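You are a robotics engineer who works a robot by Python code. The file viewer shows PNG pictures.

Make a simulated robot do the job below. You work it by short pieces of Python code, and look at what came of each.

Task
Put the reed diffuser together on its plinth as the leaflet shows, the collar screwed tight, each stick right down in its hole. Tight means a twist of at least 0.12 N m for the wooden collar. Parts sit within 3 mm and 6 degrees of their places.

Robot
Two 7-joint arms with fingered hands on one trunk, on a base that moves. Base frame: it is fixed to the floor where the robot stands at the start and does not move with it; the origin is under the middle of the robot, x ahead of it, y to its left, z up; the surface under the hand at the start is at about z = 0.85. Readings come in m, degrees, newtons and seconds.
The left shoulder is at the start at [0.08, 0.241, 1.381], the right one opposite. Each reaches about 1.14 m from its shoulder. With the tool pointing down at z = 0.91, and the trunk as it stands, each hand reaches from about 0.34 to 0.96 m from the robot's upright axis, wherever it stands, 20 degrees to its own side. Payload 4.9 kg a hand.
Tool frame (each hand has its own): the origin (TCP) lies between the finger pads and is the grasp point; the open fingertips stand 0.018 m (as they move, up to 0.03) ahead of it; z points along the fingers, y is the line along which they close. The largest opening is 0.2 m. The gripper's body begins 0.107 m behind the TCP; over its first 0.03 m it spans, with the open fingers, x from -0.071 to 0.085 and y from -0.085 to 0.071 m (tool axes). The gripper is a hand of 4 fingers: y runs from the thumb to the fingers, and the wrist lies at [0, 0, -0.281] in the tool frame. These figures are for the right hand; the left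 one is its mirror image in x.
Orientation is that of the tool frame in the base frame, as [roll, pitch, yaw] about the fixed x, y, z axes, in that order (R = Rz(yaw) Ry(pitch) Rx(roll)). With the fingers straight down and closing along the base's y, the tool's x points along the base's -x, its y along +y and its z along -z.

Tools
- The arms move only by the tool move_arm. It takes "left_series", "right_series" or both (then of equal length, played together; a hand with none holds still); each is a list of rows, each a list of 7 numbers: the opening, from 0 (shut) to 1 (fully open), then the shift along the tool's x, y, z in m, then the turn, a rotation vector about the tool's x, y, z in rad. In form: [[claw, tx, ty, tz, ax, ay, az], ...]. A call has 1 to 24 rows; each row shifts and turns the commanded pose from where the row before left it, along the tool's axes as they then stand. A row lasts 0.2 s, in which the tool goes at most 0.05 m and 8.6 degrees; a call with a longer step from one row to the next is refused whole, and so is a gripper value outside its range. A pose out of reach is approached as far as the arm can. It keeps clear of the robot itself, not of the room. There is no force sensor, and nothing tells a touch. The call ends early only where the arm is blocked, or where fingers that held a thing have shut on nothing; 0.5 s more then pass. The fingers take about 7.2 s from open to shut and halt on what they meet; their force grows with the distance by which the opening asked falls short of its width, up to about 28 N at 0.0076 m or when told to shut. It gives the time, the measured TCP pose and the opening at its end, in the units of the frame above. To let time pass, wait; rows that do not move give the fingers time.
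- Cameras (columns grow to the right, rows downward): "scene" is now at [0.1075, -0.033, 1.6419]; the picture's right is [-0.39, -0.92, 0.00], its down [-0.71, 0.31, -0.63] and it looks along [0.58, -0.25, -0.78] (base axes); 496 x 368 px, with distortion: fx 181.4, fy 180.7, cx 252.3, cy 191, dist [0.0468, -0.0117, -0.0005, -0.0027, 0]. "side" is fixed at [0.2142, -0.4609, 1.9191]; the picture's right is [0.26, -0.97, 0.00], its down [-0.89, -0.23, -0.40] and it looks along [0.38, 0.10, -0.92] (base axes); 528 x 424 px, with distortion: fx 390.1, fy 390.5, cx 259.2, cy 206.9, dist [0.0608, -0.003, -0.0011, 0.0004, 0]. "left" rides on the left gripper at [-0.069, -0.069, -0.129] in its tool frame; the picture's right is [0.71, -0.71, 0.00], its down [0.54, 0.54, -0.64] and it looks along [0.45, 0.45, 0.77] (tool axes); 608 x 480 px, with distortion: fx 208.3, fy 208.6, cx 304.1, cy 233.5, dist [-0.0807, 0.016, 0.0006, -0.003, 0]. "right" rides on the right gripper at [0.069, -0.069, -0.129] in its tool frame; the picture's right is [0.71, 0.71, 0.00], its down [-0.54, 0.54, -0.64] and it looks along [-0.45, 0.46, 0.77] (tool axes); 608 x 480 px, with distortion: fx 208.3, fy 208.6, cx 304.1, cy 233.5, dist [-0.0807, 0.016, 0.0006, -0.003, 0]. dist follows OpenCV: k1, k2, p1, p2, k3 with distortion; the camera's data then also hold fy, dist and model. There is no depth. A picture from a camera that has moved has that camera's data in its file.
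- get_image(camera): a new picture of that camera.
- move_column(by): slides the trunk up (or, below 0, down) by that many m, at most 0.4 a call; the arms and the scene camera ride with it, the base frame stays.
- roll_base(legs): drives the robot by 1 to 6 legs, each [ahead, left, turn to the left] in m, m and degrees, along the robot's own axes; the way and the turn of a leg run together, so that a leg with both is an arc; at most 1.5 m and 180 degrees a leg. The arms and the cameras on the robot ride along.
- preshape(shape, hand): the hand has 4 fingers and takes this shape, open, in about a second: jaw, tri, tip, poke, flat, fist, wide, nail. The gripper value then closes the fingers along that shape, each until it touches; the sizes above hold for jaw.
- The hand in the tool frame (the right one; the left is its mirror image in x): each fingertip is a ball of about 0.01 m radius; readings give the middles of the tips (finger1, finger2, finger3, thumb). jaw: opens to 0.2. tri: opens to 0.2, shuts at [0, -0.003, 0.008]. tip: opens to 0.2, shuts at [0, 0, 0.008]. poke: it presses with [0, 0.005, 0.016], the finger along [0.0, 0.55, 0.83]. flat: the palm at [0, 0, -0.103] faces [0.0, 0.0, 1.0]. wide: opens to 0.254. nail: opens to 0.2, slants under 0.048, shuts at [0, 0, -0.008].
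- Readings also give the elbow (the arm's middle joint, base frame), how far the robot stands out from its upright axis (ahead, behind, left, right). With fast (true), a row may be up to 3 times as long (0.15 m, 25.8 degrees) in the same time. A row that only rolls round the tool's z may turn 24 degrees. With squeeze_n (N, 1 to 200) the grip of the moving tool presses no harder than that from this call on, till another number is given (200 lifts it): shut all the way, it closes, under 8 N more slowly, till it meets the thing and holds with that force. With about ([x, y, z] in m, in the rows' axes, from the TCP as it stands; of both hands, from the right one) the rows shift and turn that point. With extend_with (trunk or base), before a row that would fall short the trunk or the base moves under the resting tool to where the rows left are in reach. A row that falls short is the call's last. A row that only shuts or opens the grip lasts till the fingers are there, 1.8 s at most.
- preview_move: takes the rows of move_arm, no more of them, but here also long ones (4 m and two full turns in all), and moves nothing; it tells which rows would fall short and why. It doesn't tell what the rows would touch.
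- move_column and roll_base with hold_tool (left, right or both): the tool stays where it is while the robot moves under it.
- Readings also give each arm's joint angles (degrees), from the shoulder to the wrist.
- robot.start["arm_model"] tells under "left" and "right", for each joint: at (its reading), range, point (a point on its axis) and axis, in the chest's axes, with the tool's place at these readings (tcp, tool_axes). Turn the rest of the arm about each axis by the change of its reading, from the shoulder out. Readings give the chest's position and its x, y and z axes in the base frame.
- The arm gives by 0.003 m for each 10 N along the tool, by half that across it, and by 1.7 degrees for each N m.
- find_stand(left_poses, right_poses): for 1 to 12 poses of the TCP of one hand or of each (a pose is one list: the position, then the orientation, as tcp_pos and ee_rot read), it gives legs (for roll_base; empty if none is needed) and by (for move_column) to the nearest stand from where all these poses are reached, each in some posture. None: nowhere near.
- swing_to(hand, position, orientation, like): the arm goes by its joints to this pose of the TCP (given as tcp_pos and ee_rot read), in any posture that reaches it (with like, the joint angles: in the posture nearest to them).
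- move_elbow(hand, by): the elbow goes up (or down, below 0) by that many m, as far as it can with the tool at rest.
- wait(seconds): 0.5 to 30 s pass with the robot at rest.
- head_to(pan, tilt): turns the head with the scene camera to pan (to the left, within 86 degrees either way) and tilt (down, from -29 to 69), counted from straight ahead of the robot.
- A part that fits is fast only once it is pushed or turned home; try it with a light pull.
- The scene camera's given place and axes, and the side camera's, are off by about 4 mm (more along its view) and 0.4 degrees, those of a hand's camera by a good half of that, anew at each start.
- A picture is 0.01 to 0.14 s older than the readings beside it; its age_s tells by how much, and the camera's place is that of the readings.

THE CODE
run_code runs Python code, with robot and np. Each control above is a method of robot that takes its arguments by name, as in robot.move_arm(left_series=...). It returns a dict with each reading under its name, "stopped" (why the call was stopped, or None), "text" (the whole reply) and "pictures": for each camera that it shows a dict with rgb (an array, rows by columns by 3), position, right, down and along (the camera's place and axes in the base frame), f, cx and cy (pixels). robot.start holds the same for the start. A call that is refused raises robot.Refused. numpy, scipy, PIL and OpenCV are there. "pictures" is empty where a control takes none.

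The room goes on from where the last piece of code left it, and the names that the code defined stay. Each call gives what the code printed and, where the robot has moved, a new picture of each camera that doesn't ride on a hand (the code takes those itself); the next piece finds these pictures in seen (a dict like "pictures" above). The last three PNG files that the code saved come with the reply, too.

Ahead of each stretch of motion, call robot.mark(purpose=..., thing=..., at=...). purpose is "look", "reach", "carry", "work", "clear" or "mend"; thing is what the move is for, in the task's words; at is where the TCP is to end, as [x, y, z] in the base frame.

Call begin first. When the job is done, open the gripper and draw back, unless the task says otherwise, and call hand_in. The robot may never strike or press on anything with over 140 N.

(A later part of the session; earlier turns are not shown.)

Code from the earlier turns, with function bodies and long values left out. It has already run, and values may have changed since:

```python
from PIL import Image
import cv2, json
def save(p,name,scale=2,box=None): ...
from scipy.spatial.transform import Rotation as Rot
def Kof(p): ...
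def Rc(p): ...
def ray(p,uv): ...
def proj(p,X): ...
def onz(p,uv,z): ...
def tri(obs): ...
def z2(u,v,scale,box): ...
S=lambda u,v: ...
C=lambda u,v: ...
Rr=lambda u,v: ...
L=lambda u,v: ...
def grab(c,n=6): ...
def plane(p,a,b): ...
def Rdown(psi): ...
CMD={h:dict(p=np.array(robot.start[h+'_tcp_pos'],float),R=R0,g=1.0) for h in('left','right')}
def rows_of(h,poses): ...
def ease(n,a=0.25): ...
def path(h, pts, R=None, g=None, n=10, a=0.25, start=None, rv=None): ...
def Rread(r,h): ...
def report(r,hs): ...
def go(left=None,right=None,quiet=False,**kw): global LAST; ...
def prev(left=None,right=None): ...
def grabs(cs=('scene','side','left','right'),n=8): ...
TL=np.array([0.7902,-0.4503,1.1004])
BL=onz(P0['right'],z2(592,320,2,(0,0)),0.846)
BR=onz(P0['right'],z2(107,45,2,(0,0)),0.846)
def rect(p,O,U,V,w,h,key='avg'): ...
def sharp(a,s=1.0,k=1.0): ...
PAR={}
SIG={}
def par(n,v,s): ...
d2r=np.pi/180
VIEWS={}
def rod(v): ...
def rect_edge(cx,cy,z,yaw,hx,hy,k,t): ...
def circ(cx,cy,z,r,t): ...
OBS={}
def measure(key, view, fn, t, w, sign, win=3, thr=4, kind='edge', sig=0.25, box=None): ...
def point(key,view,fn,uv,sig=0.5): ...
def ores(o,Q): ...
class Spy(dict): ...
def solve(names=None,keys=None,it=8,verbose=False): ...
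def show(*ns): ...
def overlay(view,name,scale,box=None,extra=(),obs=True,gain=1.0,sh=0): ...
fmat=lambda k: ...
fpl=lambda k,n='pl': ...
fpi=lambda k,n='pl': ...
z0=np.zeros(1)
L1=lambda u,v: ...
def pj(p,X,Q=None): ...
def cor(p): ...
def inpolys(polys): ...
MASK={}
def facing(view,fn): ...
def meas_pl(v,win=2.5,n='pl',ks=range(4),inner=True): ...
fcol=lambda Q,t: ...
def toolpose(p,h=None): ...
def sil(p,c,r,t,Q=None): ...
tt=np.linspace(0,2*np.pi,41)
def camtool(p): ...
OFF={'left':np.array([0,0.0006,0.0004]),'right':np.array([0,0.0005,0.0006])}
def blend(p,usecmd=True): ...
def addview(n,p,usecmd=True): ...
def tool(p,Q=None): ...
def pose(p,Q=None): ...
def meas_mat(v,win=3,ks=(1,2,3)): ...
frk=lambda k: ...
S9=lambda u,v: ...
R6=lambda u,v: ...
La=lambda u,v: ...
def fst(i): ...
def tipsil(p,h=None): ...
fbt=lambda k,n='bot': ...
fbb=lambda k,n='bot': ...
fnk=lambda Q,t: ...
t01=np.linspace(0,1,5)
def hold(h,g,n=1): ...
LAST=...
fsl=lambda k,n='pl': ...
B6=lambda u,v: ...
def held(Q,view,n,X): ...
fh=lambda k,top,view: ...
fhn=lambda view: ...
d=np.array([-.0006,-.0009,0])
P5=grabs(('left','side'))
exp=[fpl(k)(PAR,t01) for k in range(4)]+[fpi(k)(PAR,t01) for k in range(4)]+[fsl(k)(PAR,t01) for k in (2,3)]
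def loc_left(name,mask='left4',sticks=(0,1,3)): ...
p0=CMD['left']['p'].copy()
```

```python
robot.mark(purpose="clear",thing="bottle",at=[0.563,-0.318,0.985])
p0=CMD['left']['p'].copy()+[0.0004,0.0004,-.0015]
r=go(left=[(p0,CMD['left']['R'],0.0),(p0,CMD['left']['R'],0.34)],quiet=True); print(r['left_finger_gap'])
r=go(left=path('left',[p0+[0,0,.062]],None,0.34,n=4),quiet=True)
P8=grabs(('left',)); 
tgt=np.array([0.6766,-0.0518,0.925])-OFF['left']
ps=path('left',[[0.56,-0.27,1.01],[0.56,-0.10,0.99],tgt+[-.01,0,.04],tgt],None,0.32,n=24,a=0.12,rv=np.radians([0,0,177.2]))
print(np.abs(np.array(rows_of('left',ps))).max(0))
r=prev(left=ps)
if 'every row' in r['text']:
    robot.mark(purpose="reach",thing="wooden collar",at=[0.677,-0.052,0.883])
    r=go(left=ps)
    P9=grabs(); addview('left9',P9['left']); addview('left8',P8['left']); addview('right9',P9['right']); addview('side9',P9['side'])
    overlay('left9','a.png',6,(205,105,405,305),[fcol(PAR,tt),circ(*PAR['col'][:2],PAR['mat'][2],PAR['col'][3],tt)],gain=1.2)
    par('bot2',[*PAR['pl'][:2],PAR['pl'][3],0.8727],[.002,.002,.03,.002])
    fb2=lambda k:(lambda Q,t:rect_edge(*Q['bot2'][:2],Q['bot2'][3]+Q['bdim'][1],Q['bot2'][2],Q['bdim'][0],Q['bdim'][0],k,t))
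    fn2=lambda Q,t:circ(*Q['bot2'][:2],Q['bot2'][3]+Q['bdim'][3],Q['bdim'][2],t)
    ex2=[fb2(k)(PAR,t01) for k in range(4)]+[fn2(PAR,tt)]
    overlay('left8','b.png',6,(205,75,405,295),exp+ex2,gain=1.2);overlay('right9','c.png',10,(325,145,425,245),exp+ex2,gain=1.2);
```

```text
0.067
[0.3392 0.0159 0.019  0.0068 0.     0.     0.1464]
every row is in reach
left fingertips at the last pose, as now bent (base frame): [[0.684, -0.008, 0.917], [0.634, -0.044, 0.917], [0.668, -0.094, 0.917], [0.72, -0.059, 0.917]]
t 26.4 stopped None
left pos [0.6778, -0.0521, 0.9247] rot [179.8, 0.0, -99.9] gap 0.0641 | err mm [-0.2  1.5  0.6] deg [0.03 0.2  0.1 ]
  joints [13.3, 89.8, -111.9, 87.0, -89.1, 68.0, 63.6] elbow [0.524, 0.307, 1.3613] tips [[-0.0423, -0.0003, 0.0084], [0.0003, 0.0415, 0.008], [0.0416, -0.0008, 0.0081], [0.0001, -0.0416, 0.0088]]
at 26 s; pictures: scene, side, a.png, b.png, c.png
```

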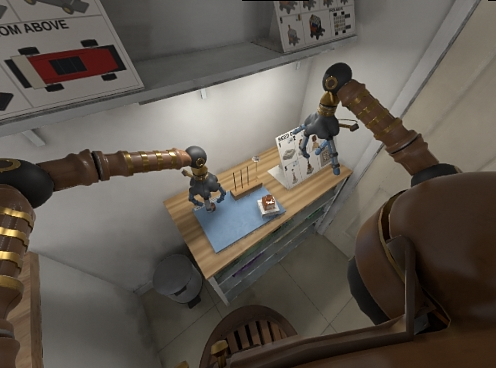

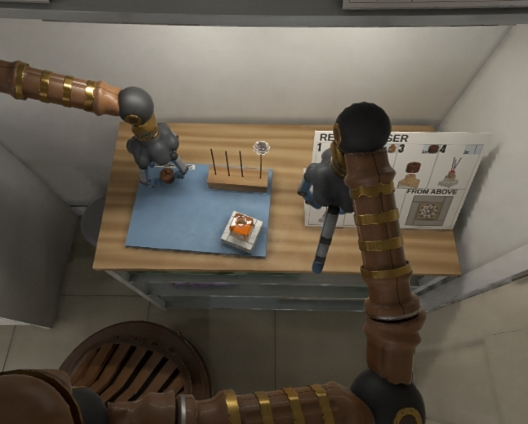

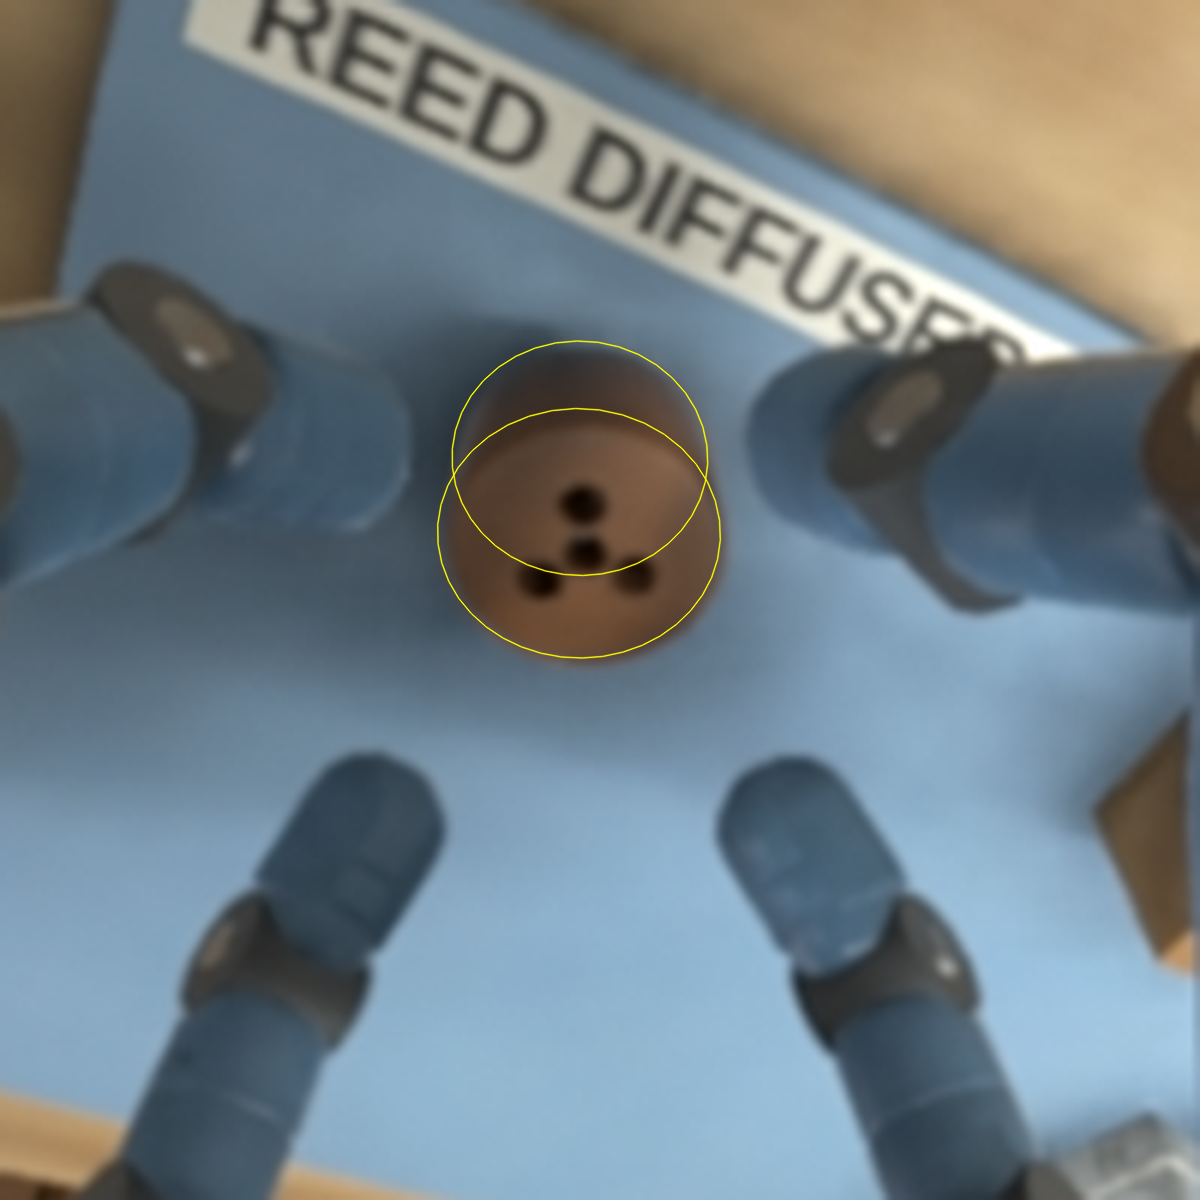

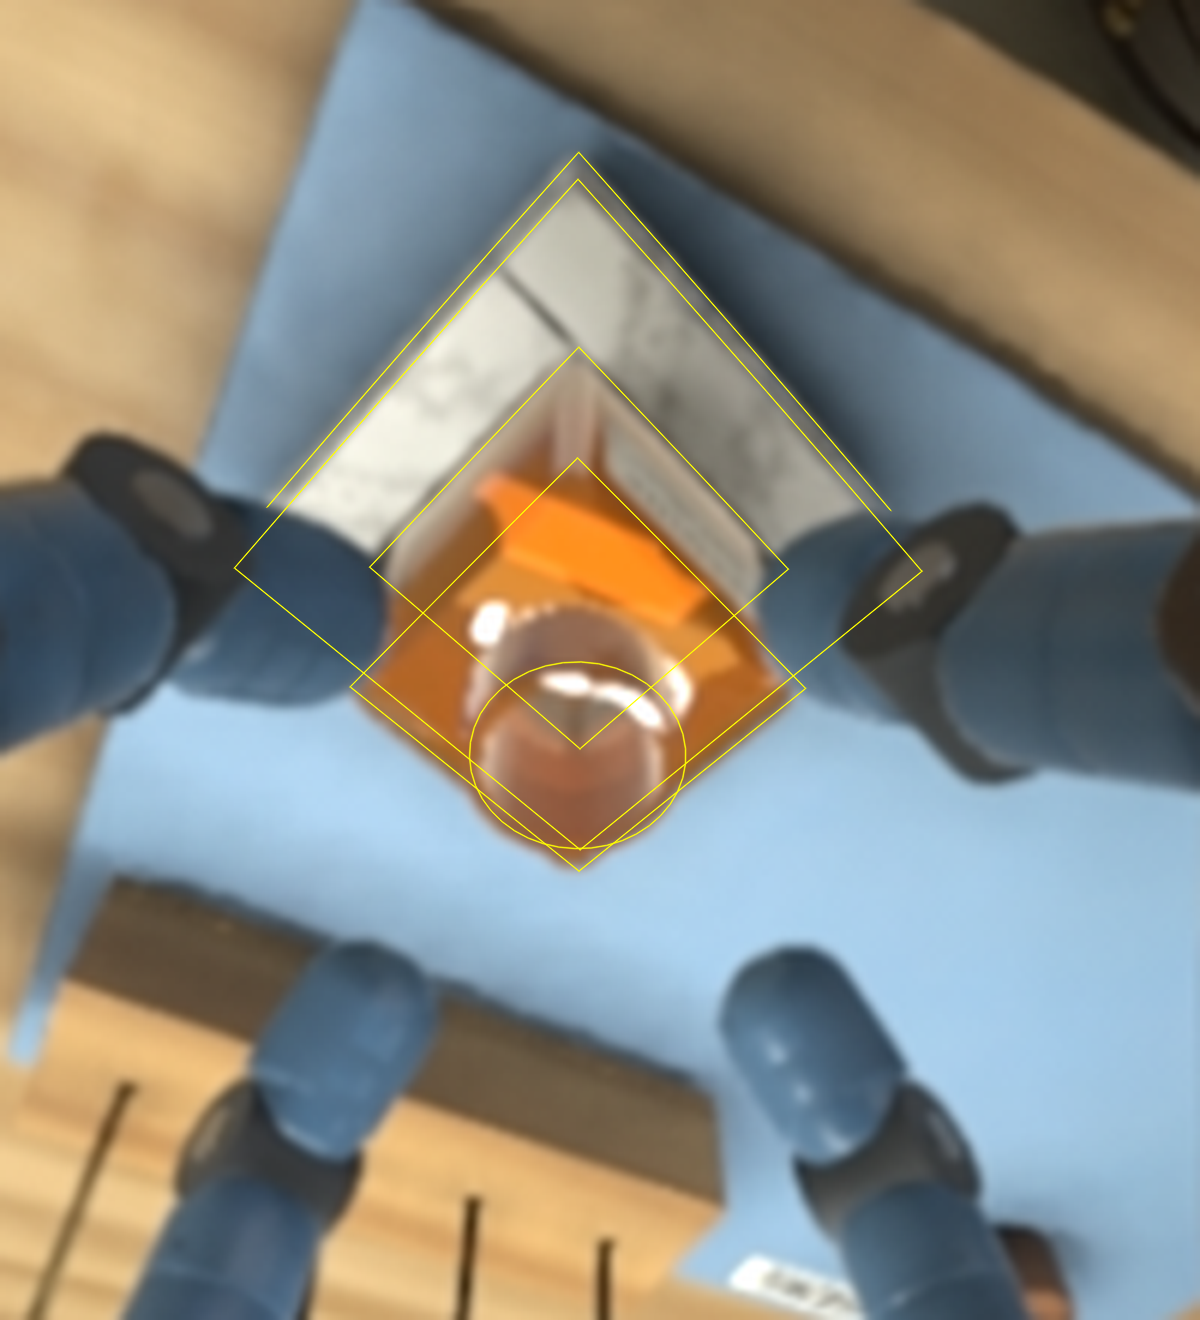

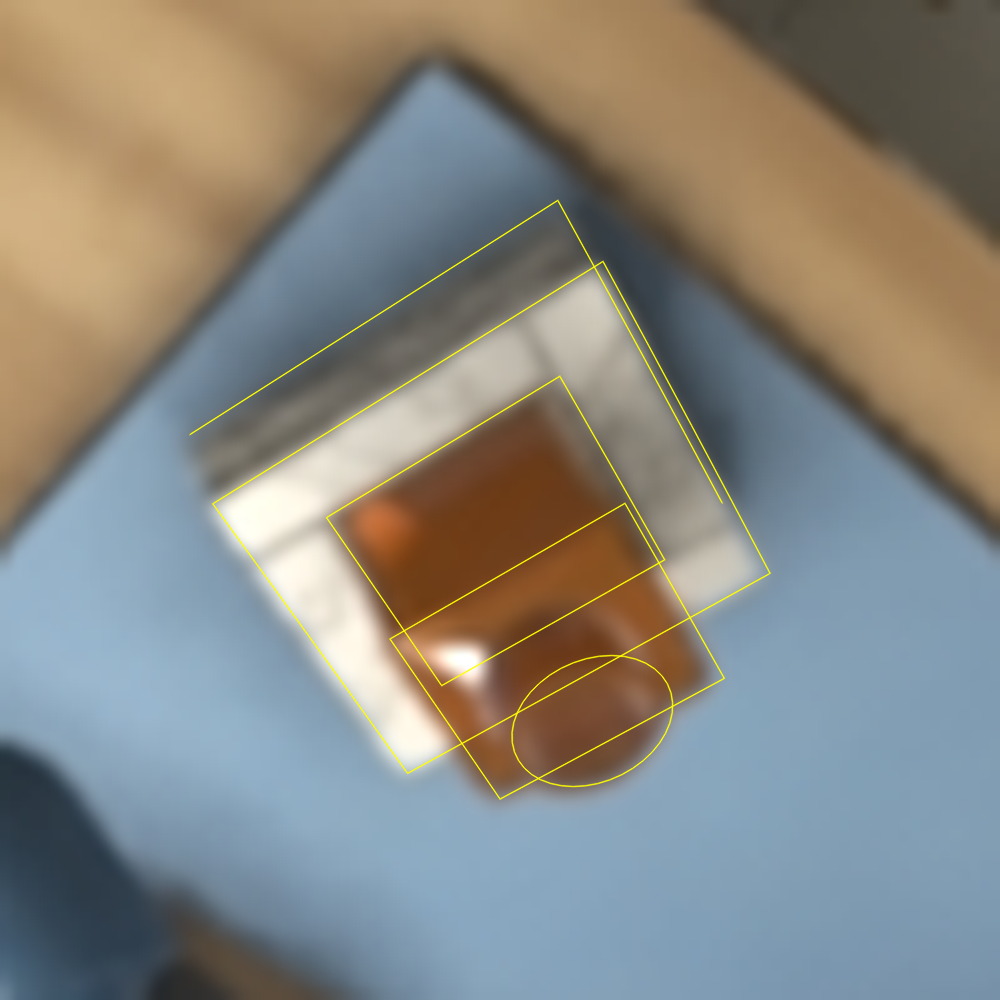

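```python
MASK['left8']=inpolys([[(280,300),(450,285),(545,335),(540,388),(400,410),(385,660),(140,700)],[(660,315),(920,290),(1020,640),(815,640),(810,415),(665,400)],[(560,480),(520,455),(410,650),(490,650)],[(645,490),(685,455),(800,700),(715,700)]]); MASK['left9']=MASK['left8']
MASK['right9']=inpolys([[(980,100),(1120,40),(1000,650),(830,590),(900,400)],[(618,440),(665,435),(760,610),(690,615)]])
for v in('left8','left9','right9'): meas_mat(v,3)
measure(('mat',0),'left9',fmat(0),np.linspace(.6,.97,14),[-.5,0,1],-1,3,6,box=MASK['left9'])
measure(('rack',2),'left8',frk(2),np.linspace(.03,.97,25),[1,0,0],-1,3,8,box=MASK['left8'])
for i in(0,1,3): measure(('stick',i),'left8',fst(i),np.linspace(.008,.07,8),[1,1,0],-1,3,4,kind='line')
meas_pl('left8',2,ks=(2,3),inner=False); meas_pl('right9',2,ks=(0,2,3),inner=False); meas_pl('side9',2,inner=False)
point(('lab',0),'left9',lambda Q:np.r_[Q['lab'][:2],Q['mat'][2]],z2(182,42,6,(205,105)))
measure(('b2',0),'left8',fb2(0),np.linspace(.1,.45,6),[-1,0,1],1,3,4);measure(('b2',1),'left8',fb2(1),np.linspace(.55,.9,6),[-1,0,1],1,3,4)
measure(('b2','n'),'left8',fn2,np.radians([-12,-5,3,12,64,72,80,88]),[-1,0,1],1,2,4)
measure(('b2','n'),'right9',fn2,np.radians([60,75,90,105]),[-1,0,1],1,2,4)
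for v in('left5','left7'):
    measure(('b2','n'),v,fn2,np.radians(np.linspace(-45,120,14)),[-1,0,1],1,3,3)
    measure(('b2',0),v,fb2(0),np.linspace(.1,.4,6),[-1,0,1],1,3,4);measure(('b2',1),v,fb2(1),np.linspace(.6,.9,6),[-1,0,1],1,3,4)
# collar: c0 = x,y,top z,phase ; cdim = ring radius, side hole radius, centre hole radius
par('c0',[0.6766,-0.0518,0.886,35*d2r],[.01,.01,.01,.3]); par('cdim',[0.0084,0.0035,0.0032],.002)
def hole_c(Q,n,j):
    c=Q[n]; a=c[3]+j*2*np.pi/3; r_=0 if j==3 else Q['cdim'][0]; return np.array([c[0]+r_*np.cos(a),c[1]+r_*np.sin(a),c[2]])
fho=lambda n,j:(lambda Q,t:circ(*hole_c(Q,n,j),Q['cdim'][2 if j==3 else 1],t))
t12=np.linspace(0,2*np.pi,12,endpoint=False)
for k in list(OBS):
    if k[0]==('init','col'): del OBS[k]
for j,uv in enumerate([(582,503),(540,580),(635,575),(586,553)]): point(('hole',j),'left9',(lambda Q,j=j:hole_c(Q,'c0',j)),z2(*uv,6,(205,105)))
for j,uv in enumerate([(400,330),(445,720),(696,490),(513,520)]): point(('hole',j),'left2',(lambda Q,j=j:hole_c(Q,'c0',j)),z2(*uv,12,(265,0)))
measure(('col',),'left9',fcol,np.radians(np.linspace(135,295,14)),[-1,0,1],1,4,3)
solve()
for it in range(2):
    for v in('left1','left2','left9'):
        for j in range(4): measure(('hole',j),v,fho('c0',j),t12,[1,0,0],1,1.2,3)
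    solve()
show('c0','cdim','col','bot2','bdim','pl','mat','m_left','m_right','v_left9','v_left8')
overlay('left9','a.png',12,(265,150,345,230),[circ(*PAR['col'][:2],PAR['mat'][2],PAR['col'][3],tt)],gain=1.5);
def ortho(p,c,half,n=800,key='avg'):
    u,v=np.meshgrid(np.linspace(half,-half,n),np.linspace(half,-half,n)); X=np.stack([c[0]+v.ravel(),c[1]+u.ravel(),c[2]+0*u.ravel()],1)
    uv=pj(p,X).reshape(n,n,2).astype(np.float32); return cv2.remap(p[key].astype(np.float32),uv[...,0],uv[...,1],cv2.INTER_LANCZOS4)
ims=[]
for v in('left2','left1'):
    p=VIEWS[v]; p['sh']=sharp(p['avg'],1,1); ims.append(ortho(p,PAR['c0'][:3],0.014,700,'sh')); o,_=pose(p); print(v,o-PAR['c0'][:3])
Image.fromarray((255*np.clip(np.hstack(ims)/160,0,1)**.7).astype(np.uint8)).save('b.png')
pr=grab('right',24); pr['sh']=sharp(pr['avg'],1.0,1.5)
a=rect(pr,TL,BR-BL,BL-TL,1400,1000,'sh'); Image.fromarray(np.clip(a*1.4,0,255).astype(np.uint8)).save('c.png')
```

```text
c0 [ 0.677  -0.0523  0.8852  0.6476] +- [0.0003 0.0004 0.0008 0.0046]
cdim [0.0082 0.0034 0.0031] +- [0.     0.     0.0001]
col [ 0.6769 -0.0522  0.8828  0.0211] +- [0.0003 0.0004 0.0009 0.0001]
bot2 [ 0.5639 -0.3176 -0.1301  0.873 ] +- [0.0005 0.0004 0.0051 0.0008]
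bdim [0.025  0.0611 0.0154 0.0824] +- [0.0001 0.0003 0.0001 0.0003]
pl [ 0.563  -0.318   0.8883 -0.1267  0.0451  0.0276] +- [0.0003 0.0003 0.0007 0.0023 0.0001 0.0001]
mat [ 0.6161 -0.1786  0.8574  0.1753  0.1397  0.1993] +- [0.0002 0.0002 0.0007 0.0015 0.0002 0.0003]
m_left [ 0.0018 -0.0014  0.008   0.      0.004   0.0011] +- [0.0004 0.0006 0.0007 0.0014 0.0015 0.0012]
m_right [ 0.0016  0.0014  0.0016 -0.0011  0.0022  0.0021] +- [0.0011 0.001  0.0014 0.0023 0.0024 0.002 ]
v_left9 [-0.0003  0.0002 -0.0005  0.0006 -0.0002  0.0006] +- [0.0004 0.0003 0.0003 0.001  0.001  0.0012]
v_left8 [-0.      0.0006  0.0001  0.     -0.0006  0.0015] +- [0.0003 0.0003 0.0003 0.0009 0.0011 0.0007]
left2 [-0.0104  0.0024  0.146 ]
left1 [-0.0031  0.0002  0.2036]
at 26 s; pictures: a.png, b.png, c.png
```

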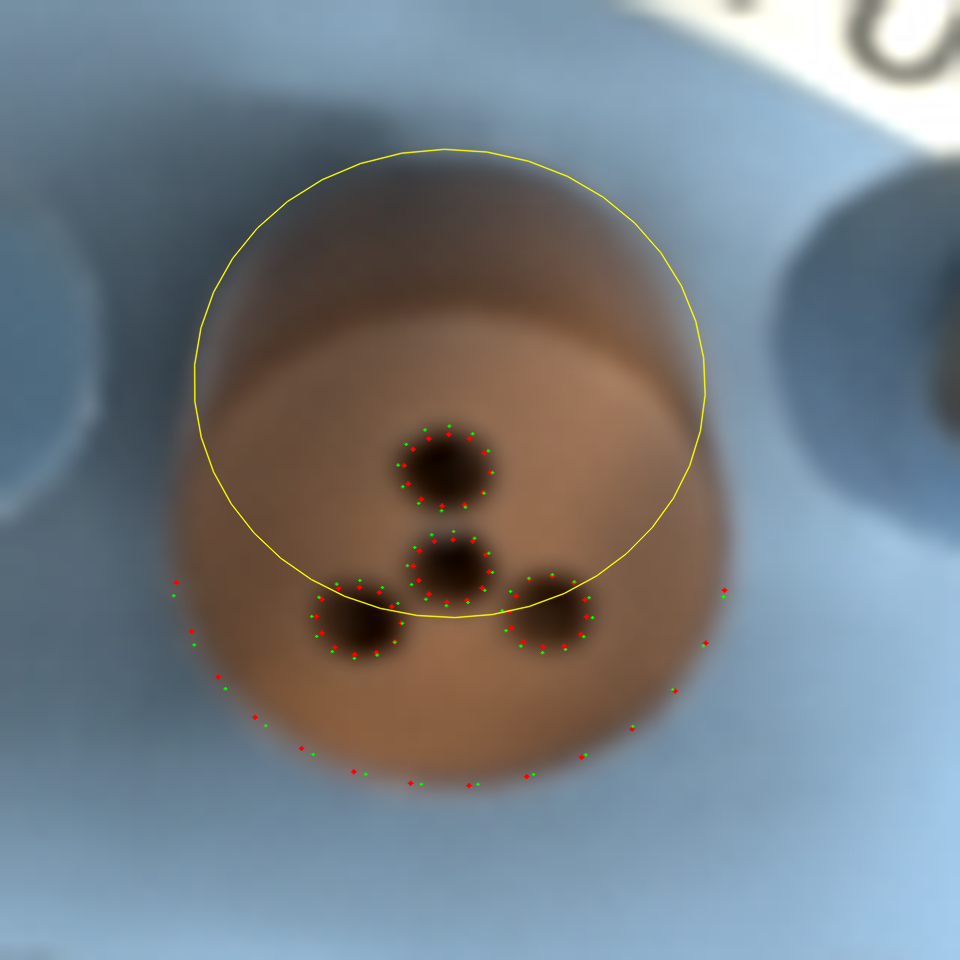

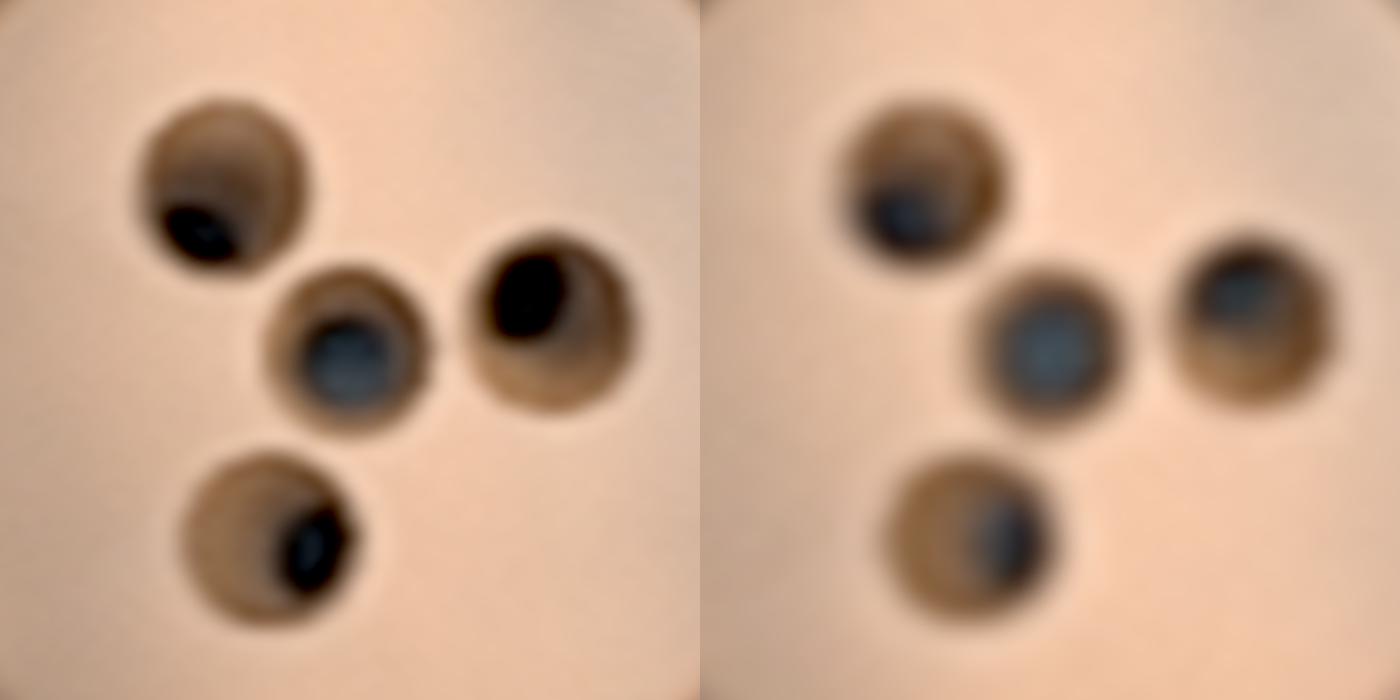

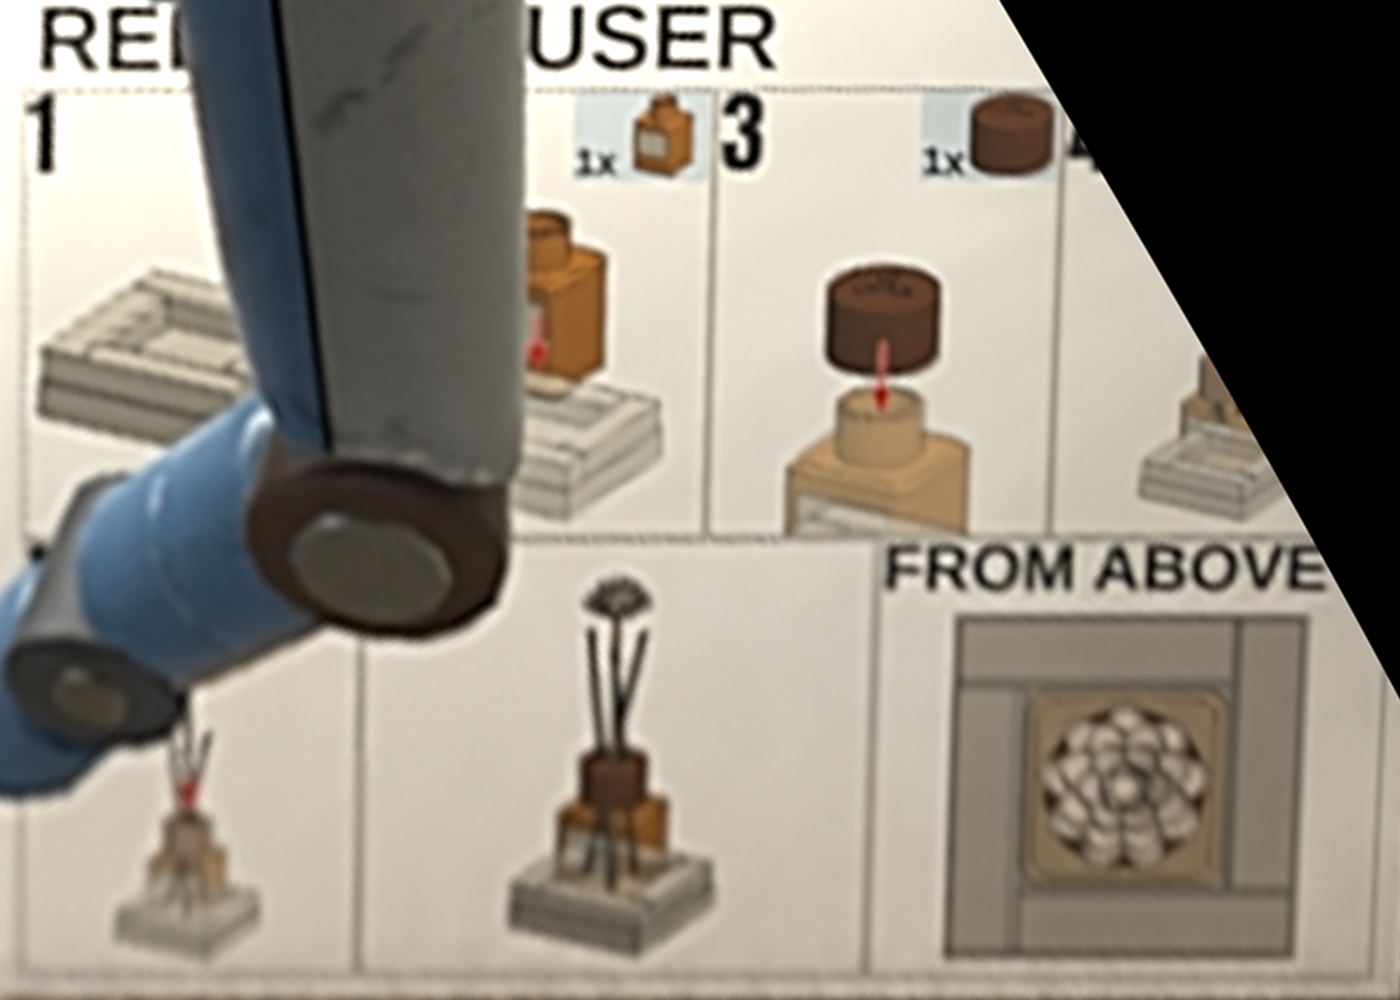

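```python
tp=tool(P9['left'])[0]; print(tp,CMD['left']['p'])
off=tp-CMD['left']['p']
tgt=np.array([0.677,-0.0523,0.8835])-off
r=go(left=path('left',[tgt+[0,0,.02],tgt],None,0.29,n=5),quiet=True)
r=go(left=hold('left',0.0),squeeze_n=10)
P10=grabs(('left',)); addview('left10',P10['left'])
overlay('left10','a.png',8,(235,150,375,290),[fcol(PAR,tt),circ(*PAR['col'][:2],PAR['mat'][2],PAR['col'][3],tt)]+[fho('c0',j)(PAR,tt) for j in range(4)],gain=1.3)
if 0.036<r['left_finger_gap']<0.045:
    p0=CMD['left']['p'].copy(); tgt=np.array([0.5637,-0.3177,0.9554+0.0261+0.008])-OFF['left']
    ps=path('left',[p0+[0,0,.08],[0.57,-0.09,1.01],[0.55,-0.22,1.03],tgt+[0,0,.05],tgt],None,0.0,n=17,a=0.25,rv=np.radians([0,0,88]))
    print(np.array([q[0] for q in ps])[1::2]); r=prev(left=ps)
    if 'every row' in r['text']:
        robot.mark(purpose="carry",thing="wooden collar",at=[0.564,-0.318,0.97])
        r=go(left=ps); P11=grabs(); addview('left11',P11['left']); addview('right11',P11['right'])
        overlay('left11','b.png',6,(205,85,405,305),exp+ex2,gain=1.2);overlay('right11','c.png',10,(325,155,445,275),exp+ex2,gain=1.2);
```

```text
[ 0.6766 -0.0514  0.9244] [ 0.678  -0.0536  0.9241]
t 29.1 stopped None
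left pos [0.6764, -0.0532, 0.8846] rot [179.9, 0.0, -100.2] gap 0.0386 | err mm [-2.   1.3  1.4] deg [ 0.02  0.1  -0.2 ]
  joints [12.2, 86.8, -113.9, 84.4, -91.1, 65.8, 63.0] elbow [0.5261, 0.2974, 1.3356] tips [[-0.0277, 0.0002, 0.0077], [-0.001, 0.0281, 0.0077], [0.0294, 0.0, 0.0076], [0.0003, -0.0275, 0.0071]]
[[ 0.6771 -0.055   0.8975]
 [ 0.6606 -0.0637  0.9353]
 [ 0.6235 -0.0966  0.9761]
 [ 0.5897 -0.1511  1.0038]
 [ 0.5694 -0.2166  1.0188]
 [ 0.5631 -0.2774  1.0198]
 [ 0.5643 -0.313   1.0056]
 [ 0.5651 -0.3194  0.9909]]
every row is in reach
left fingertips at the last pose, as now bent (base frame): [[0.536, -0.311, 0.982], [0.557, -0.344, 0.982], [0.591, -0.323, 0.982], [0.57, -0.29, 0.983]]
t 32.8 stopped None
left pos [0.5637, -0.3162, 0.9904] rot [179.9, 0.1, -12.1] gap 0.0383 | err mm [-1.4  3.3  1.8] deg [-0.08  0.12 -0.1 ]
  joints [-15.5, 92.0, -107.4, 73.4, -83.0, 73.6, 165.6] elbow [0.5008, 0.0851, 1.3851] tips [[-0.0277, 0.0002, 0.0077], [0.0, 0.0282, 0.0079], [0.0294, 0.0, 0.0076], [-0.0004, -0.0273, 0.0075]]
at 33 s; pictures: scene, side, a.png, b.png, c.png
```

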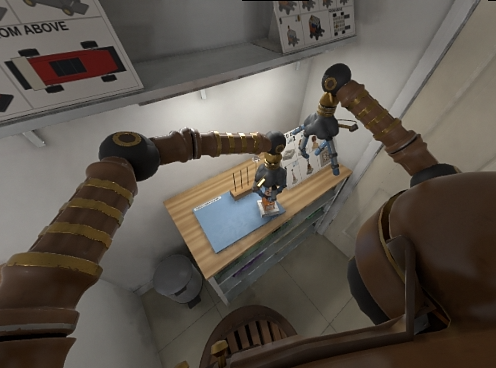

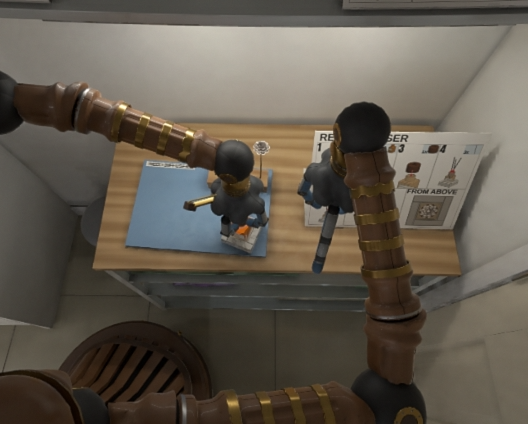

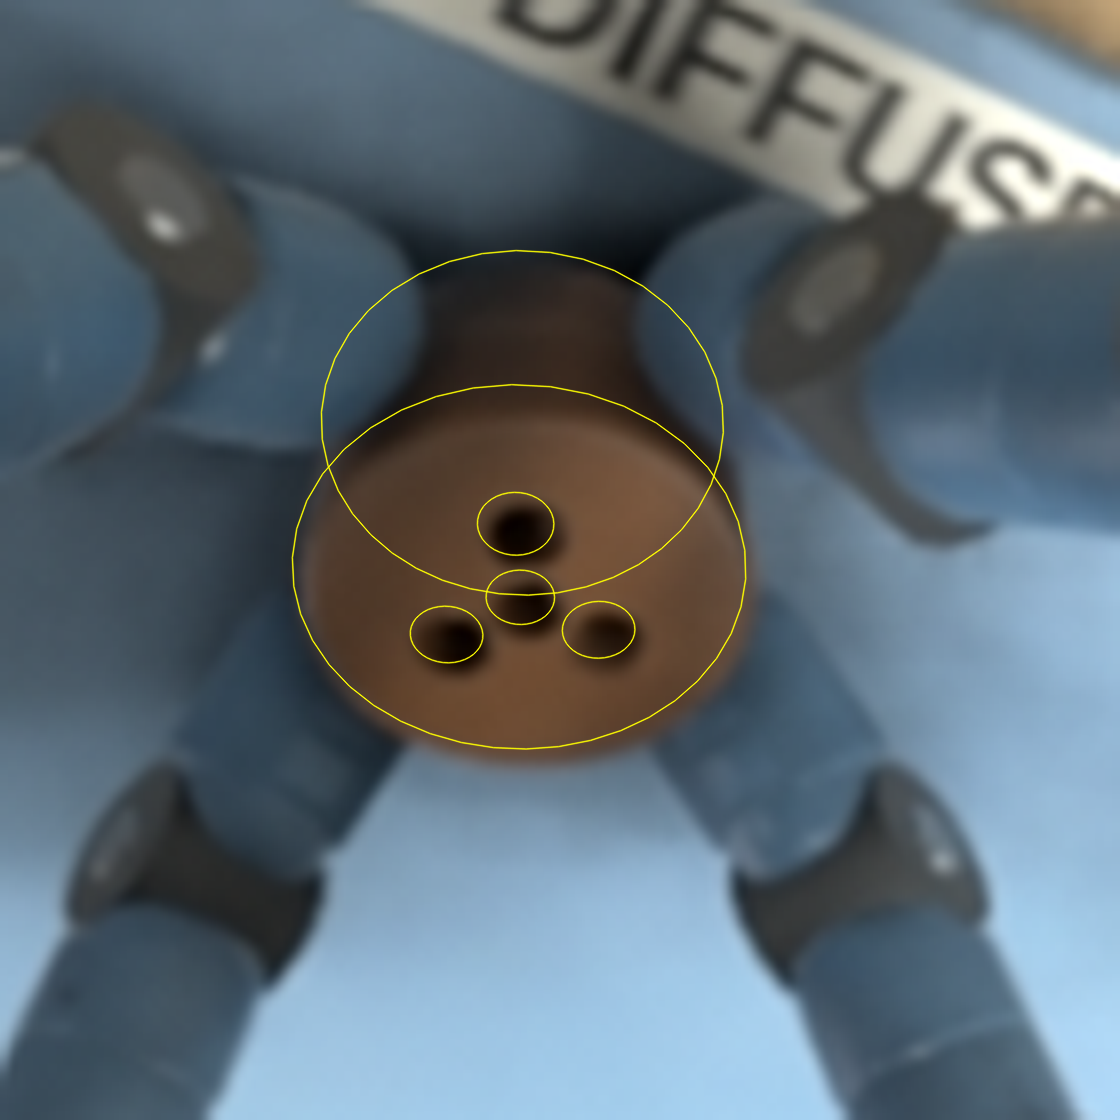

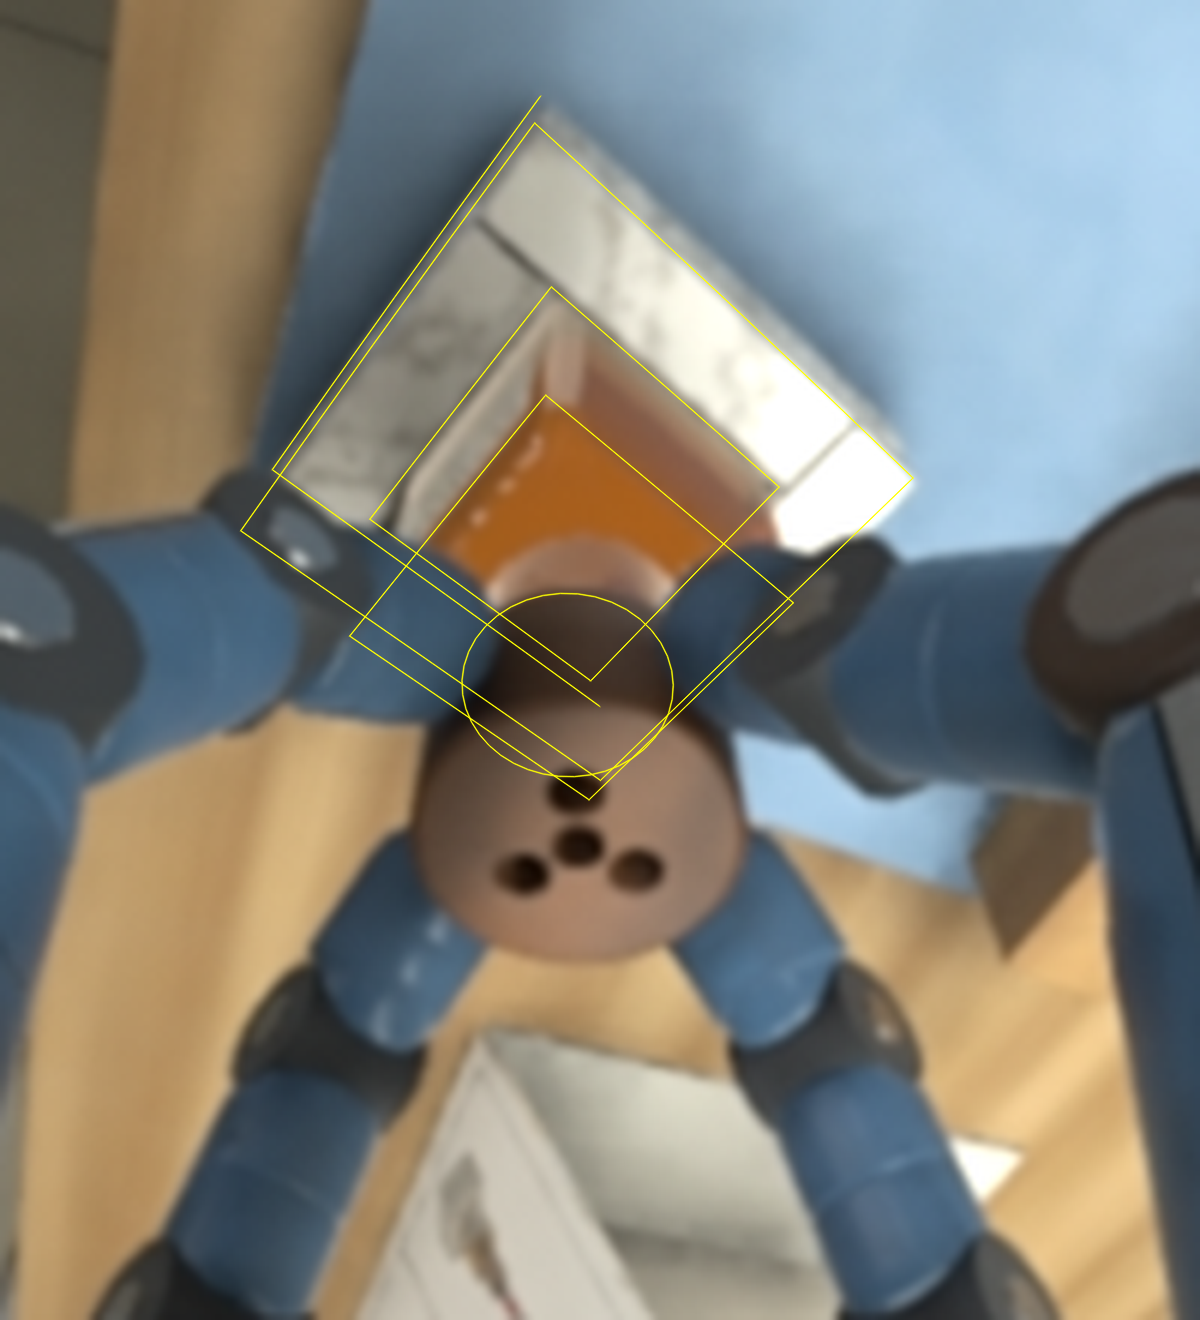

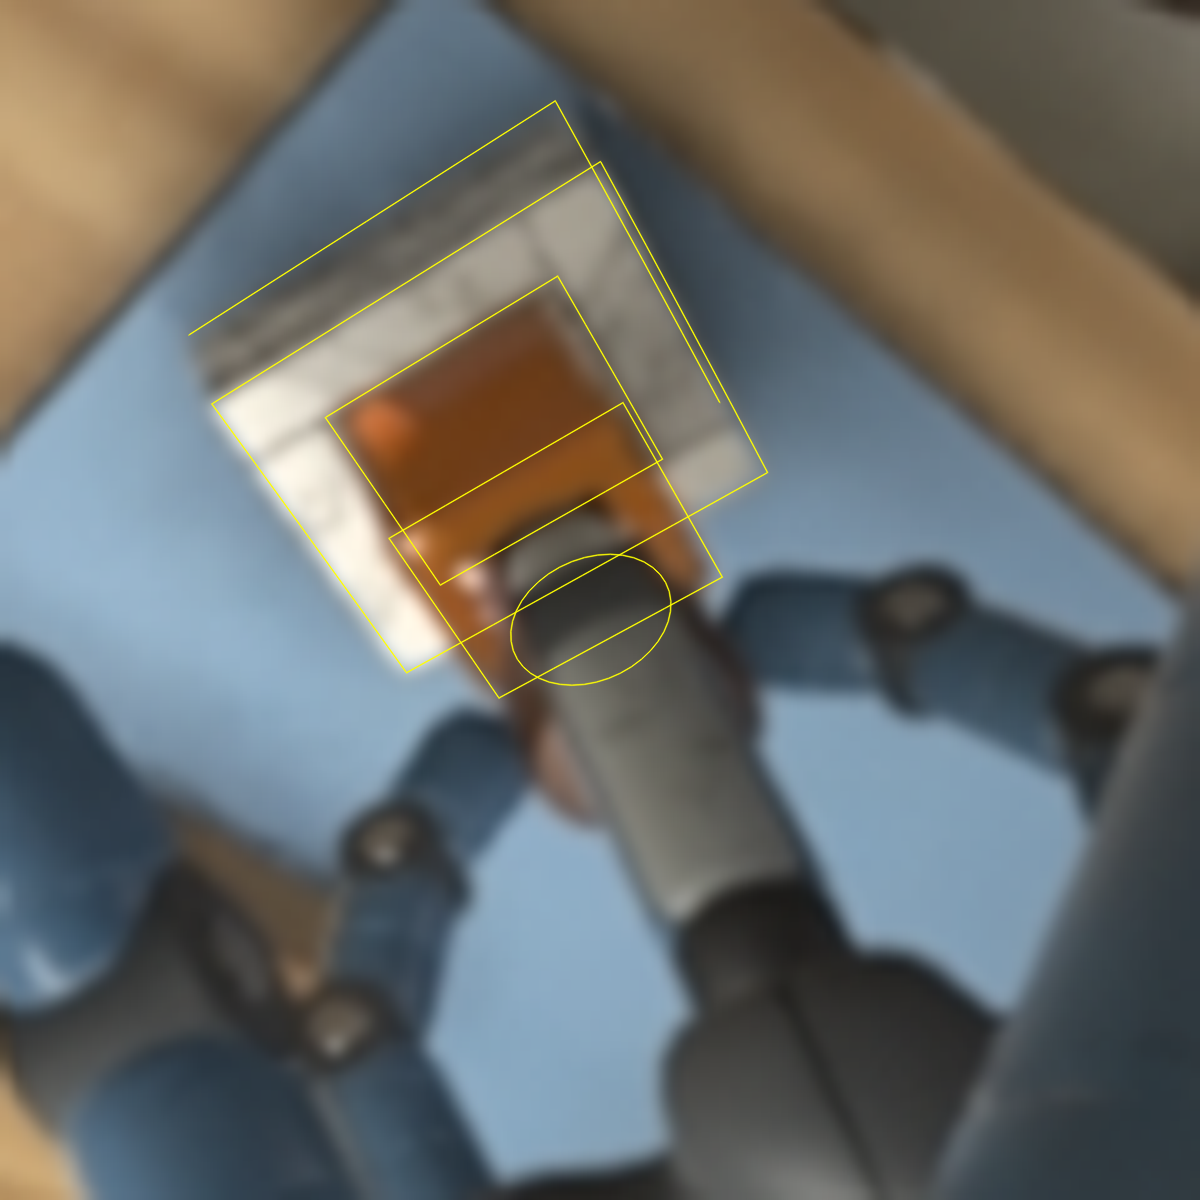

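```python
MASK['grip']=inpolys([[(335,330),(490,320),(585,370),(560,415),(420,440),(390,650),(140,700)],[(625,370),(690,345),(850,315),(1000,630),(815,640),(775,440),(660,430)],[(575,480),(545,440),(425,640),(505,640)],[(630,485),(660,440),(780,600),(780,700),(705,700)],[(545,440),(570,365),(640,365),(665,450),(600,495)]])
MASK['left11']=MASK['grip']
SIG['v_left11'][:3]=.0008
meas_mat('left11',4); meas_pl('left11',3,ks=(0,1),inner=False)
measure(('slab',2),'left11',fsl(2),np.linspace(.05,.75,10),[1,0,0],-1,3,3)
point(('init','rack',3),'left11',(lambda Q:frk(3)(Q,z0)[0]),z2(1006,962,6,(205,85)),.5)
measure(('rack',2),'left11',frk(2),np.linspace(.03,.97,25),[1,0,0],-1,4,8,box=MASK['left11'])
# held collar: top centre in tool frame + rotation
par('hc',[0,0,-0.0014,0,0,0],[.003,.003,.0004,.01,.01,.1])
ph=PAR['c0'][3]-80*d2r
def hloc(Q,j):
    a=ph+j*2*np.pi/3; r_=0 if j==3 else Q['cdim'][0]; return np.array([r_*np.cos(a),r_*np.sin(a),0])
fhh=lambda v,j:(lambda Q,t:held(Q,v,'hc',circ(*hloc(Q,j),Q['cdim'][2 if j==3 else 1],t)))
for it in range(3):
    for j in range(4): measure(('hh',j),'left11',fhh('left11',j),t12,[1,0,0],1,1.8,3)
    solve(['hc','v_left11'])
solve(); show('hc','v_left11','bot2','pl','m_left'); 
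print('tool',tool(P11['left'])[0],'cmd',CMD['left']['p'],'collar bottom',held(PAR,'left11','hc',np.array([[0,0,-.028]])), np.degrees((Rot.from_matrix(tool(P11['left'])[1])*CMD['left']['R'].inv()).as_rotvec()))
for k,o in OBS.items():
    if k[1]=='left11': print(k,len(o['t']),np.median(ores(o,PAR)).round(2))
overlay('left11','b.png',6,(205,85,405,305),[fb2(k)(PAR,t01) for k in range(4)]+[fn2(PAR,tt),fn2(PAR,tt)-[0,0,.018]],gain=1.2);
```

```text
hc [ 0.0009  0.0005 -0.0013  0.0009 -0.0053  0.0106] +- [0.0005 0.0004 0.0004 0.0089 0.0088 0.0094]
v_left11 [-0.0004 -0.     -0.0004 -0.001   0.0003  0.0004] +- [0.0004 0.0004 0.0003 0.0012 0.0013 0.001 ]
bot2 [ 0.564  -0.3177 -0.1299  0.8734] +- [0.0005 0.0004 0.0051 0.0008]
pl [ 0.5631 -0.3181  0.8886 -0.1259  0.0451  0.0277] +- [0.0003 0.0003 0.0007 0.0021 0.0001 0.0001]
m_left [ 0.0017 -0.0013  0.0075 -0.      0.0042  0.0007] +- [0.0004 0.0005 0.0006 0.0014 0.0015 0.0011]
tool [ 0.5635 -0.3168  0.9901] cmd [ 0.5651 -0.3195  0.9886] collar bottom [[ 0.5641 -0.3175  0.9634]] [-0.137   0.0748 -0.0193]
(('mat', 2), 'left11') 10 0.11
(('mat', 3), 'left11') 6 0.08
(('plo', 1), 'left11') 10 0.08
(('slab', 2), 'left11') 10 -0.17
(('init', 'rack', 3), 'left11') 2 -0.02
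(('rack', 2), 'left11') 11 0.04
(('hh', 0), 'left11') 12 0.06
(('hh', 1), 'left11') 12 0.14
(('hh', 2), 'left11') 12 0.09
(('hh', 3), 'left11') 12 0.05
at 33 s; pictures: b.png
```

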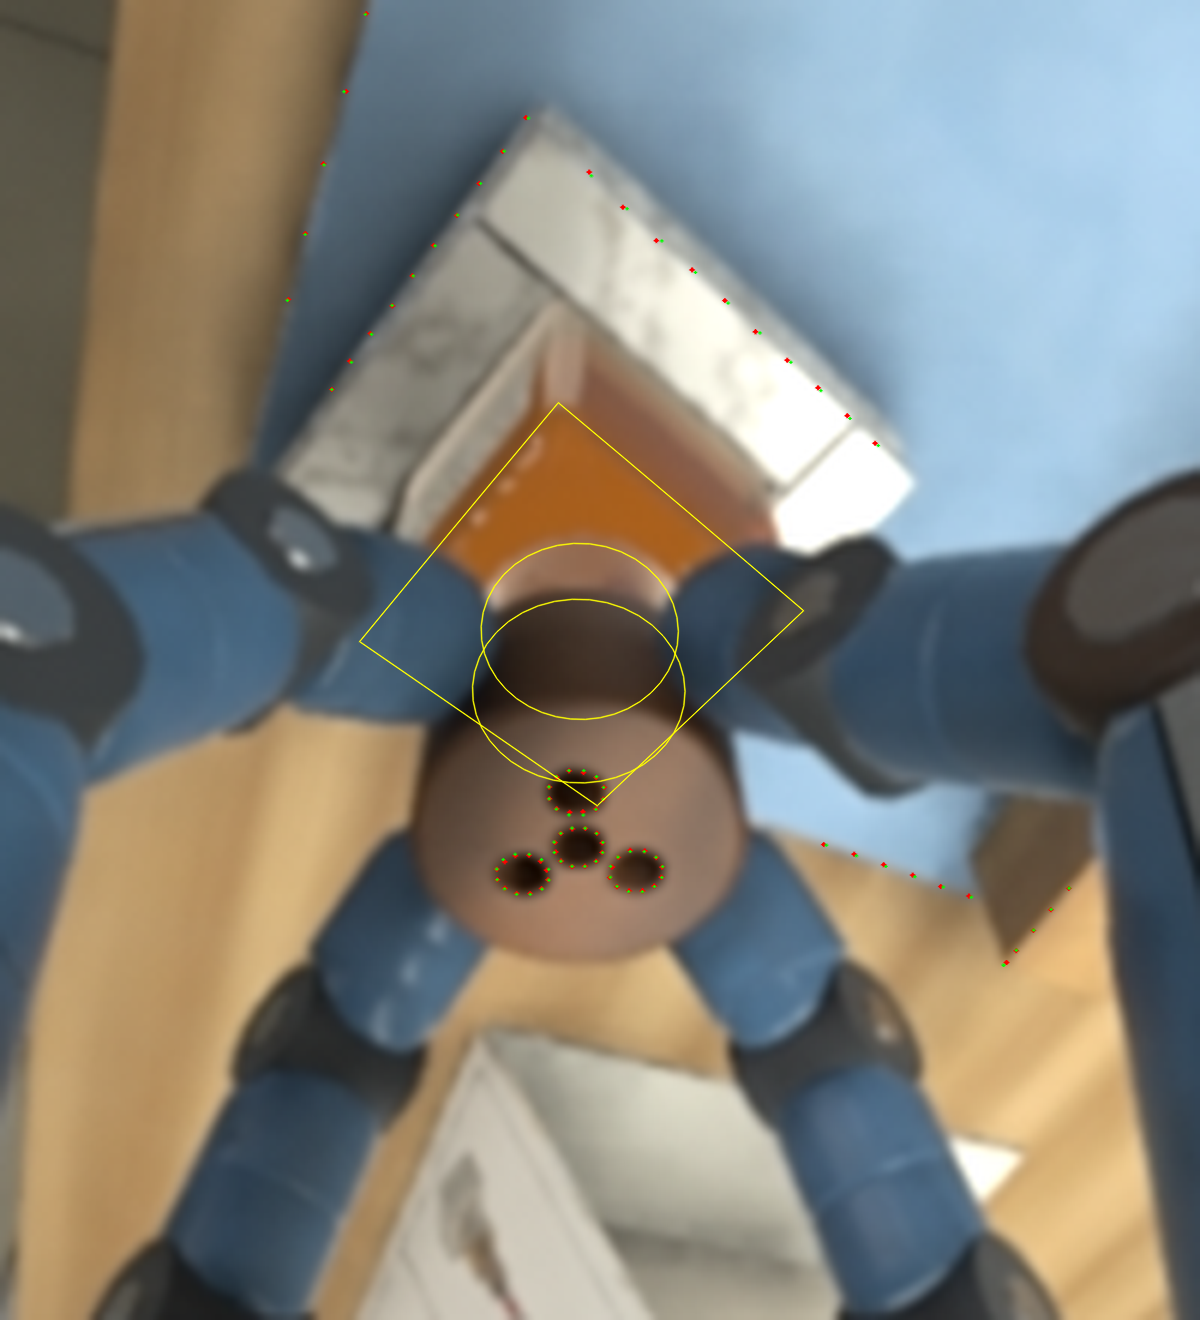

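```python
OFF['left']=np.array([-.0014,.0024,.0012])
def zerr(h='left'):
    p=grab(h,1); p['cam']=h; a=camtool(p)[0]; return (a+np.array(LAST[h+'_tcp_pos']))/2-CMD[h]['p']-OFF[h]
for dz,n in((-.015,5),(-.004,2),(-.003,1),(-.003,1)):
    r=go(left=path('left',[CMD['left']['p']+[0,0,dz]],None,0.0,n=n),quiet=True)
    e=zerr(); print(CMD['left']['p']+OFF['left'],r['left_tcp_pos'],e)
    if e[2]>0.0012: break
def loc_grip(name,hc=True,mask='grip'):
    p=grabs(('left',))['left']; addview(name,p,False); SIG['v_'+name][:3]=.0007; SIG['v_'+name][3:]=.12*d2r
    MASK[name]=MASK[mask]
    for it in range(2):
        meas_mat(name,4); measure(('rack',2),name,frk(2),np.linspace(.03,.97,25),[1,0,0],-1,4,8,box=MASK[name]); solve(['v_'+name])
    print('tool',tool(p)[0],'cmd',CMD['left']['p']+OFF['left'],np.degrees((Rot.from_matrix(tool(p)[1])*CMD['left']['R'].inv()).as_rotvec())); return p
p=loc_grip('left12')
exp=[fpl(k)(PAR,t01) for k in range(4)]
overlay('left12','b.png',6,(205,85,405,305),exp+[fb2(k)(PAR,t01) for k in range(4)]+[fhh('left12',j)(PAR,tt) for j in range(4)],gain=1.2);
```

```text
[ 0.5637 -0.3171  0.9748] [0.564, -0.3178, 0.9746] [ 0.0009 -0.0002 -0.0002]
[ 0.5637 -0.3171  0.9708] [0.5639, -0.3183, 0.9709] [ 0.0005 -0.0007  0.0002]
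[ 0.5637 -0.3171  0.9678] [0.5633, -0.3181, 0.9693] [-0.0004 -0.0004  0.0021]
tool [ 0.5636 -0.3172  0.9699] cmd [ 0.5637 -0.3171  0.9678] [-0.1786  0.103   0.0522]
at 36 s; pictures: scene, side, b.png
```

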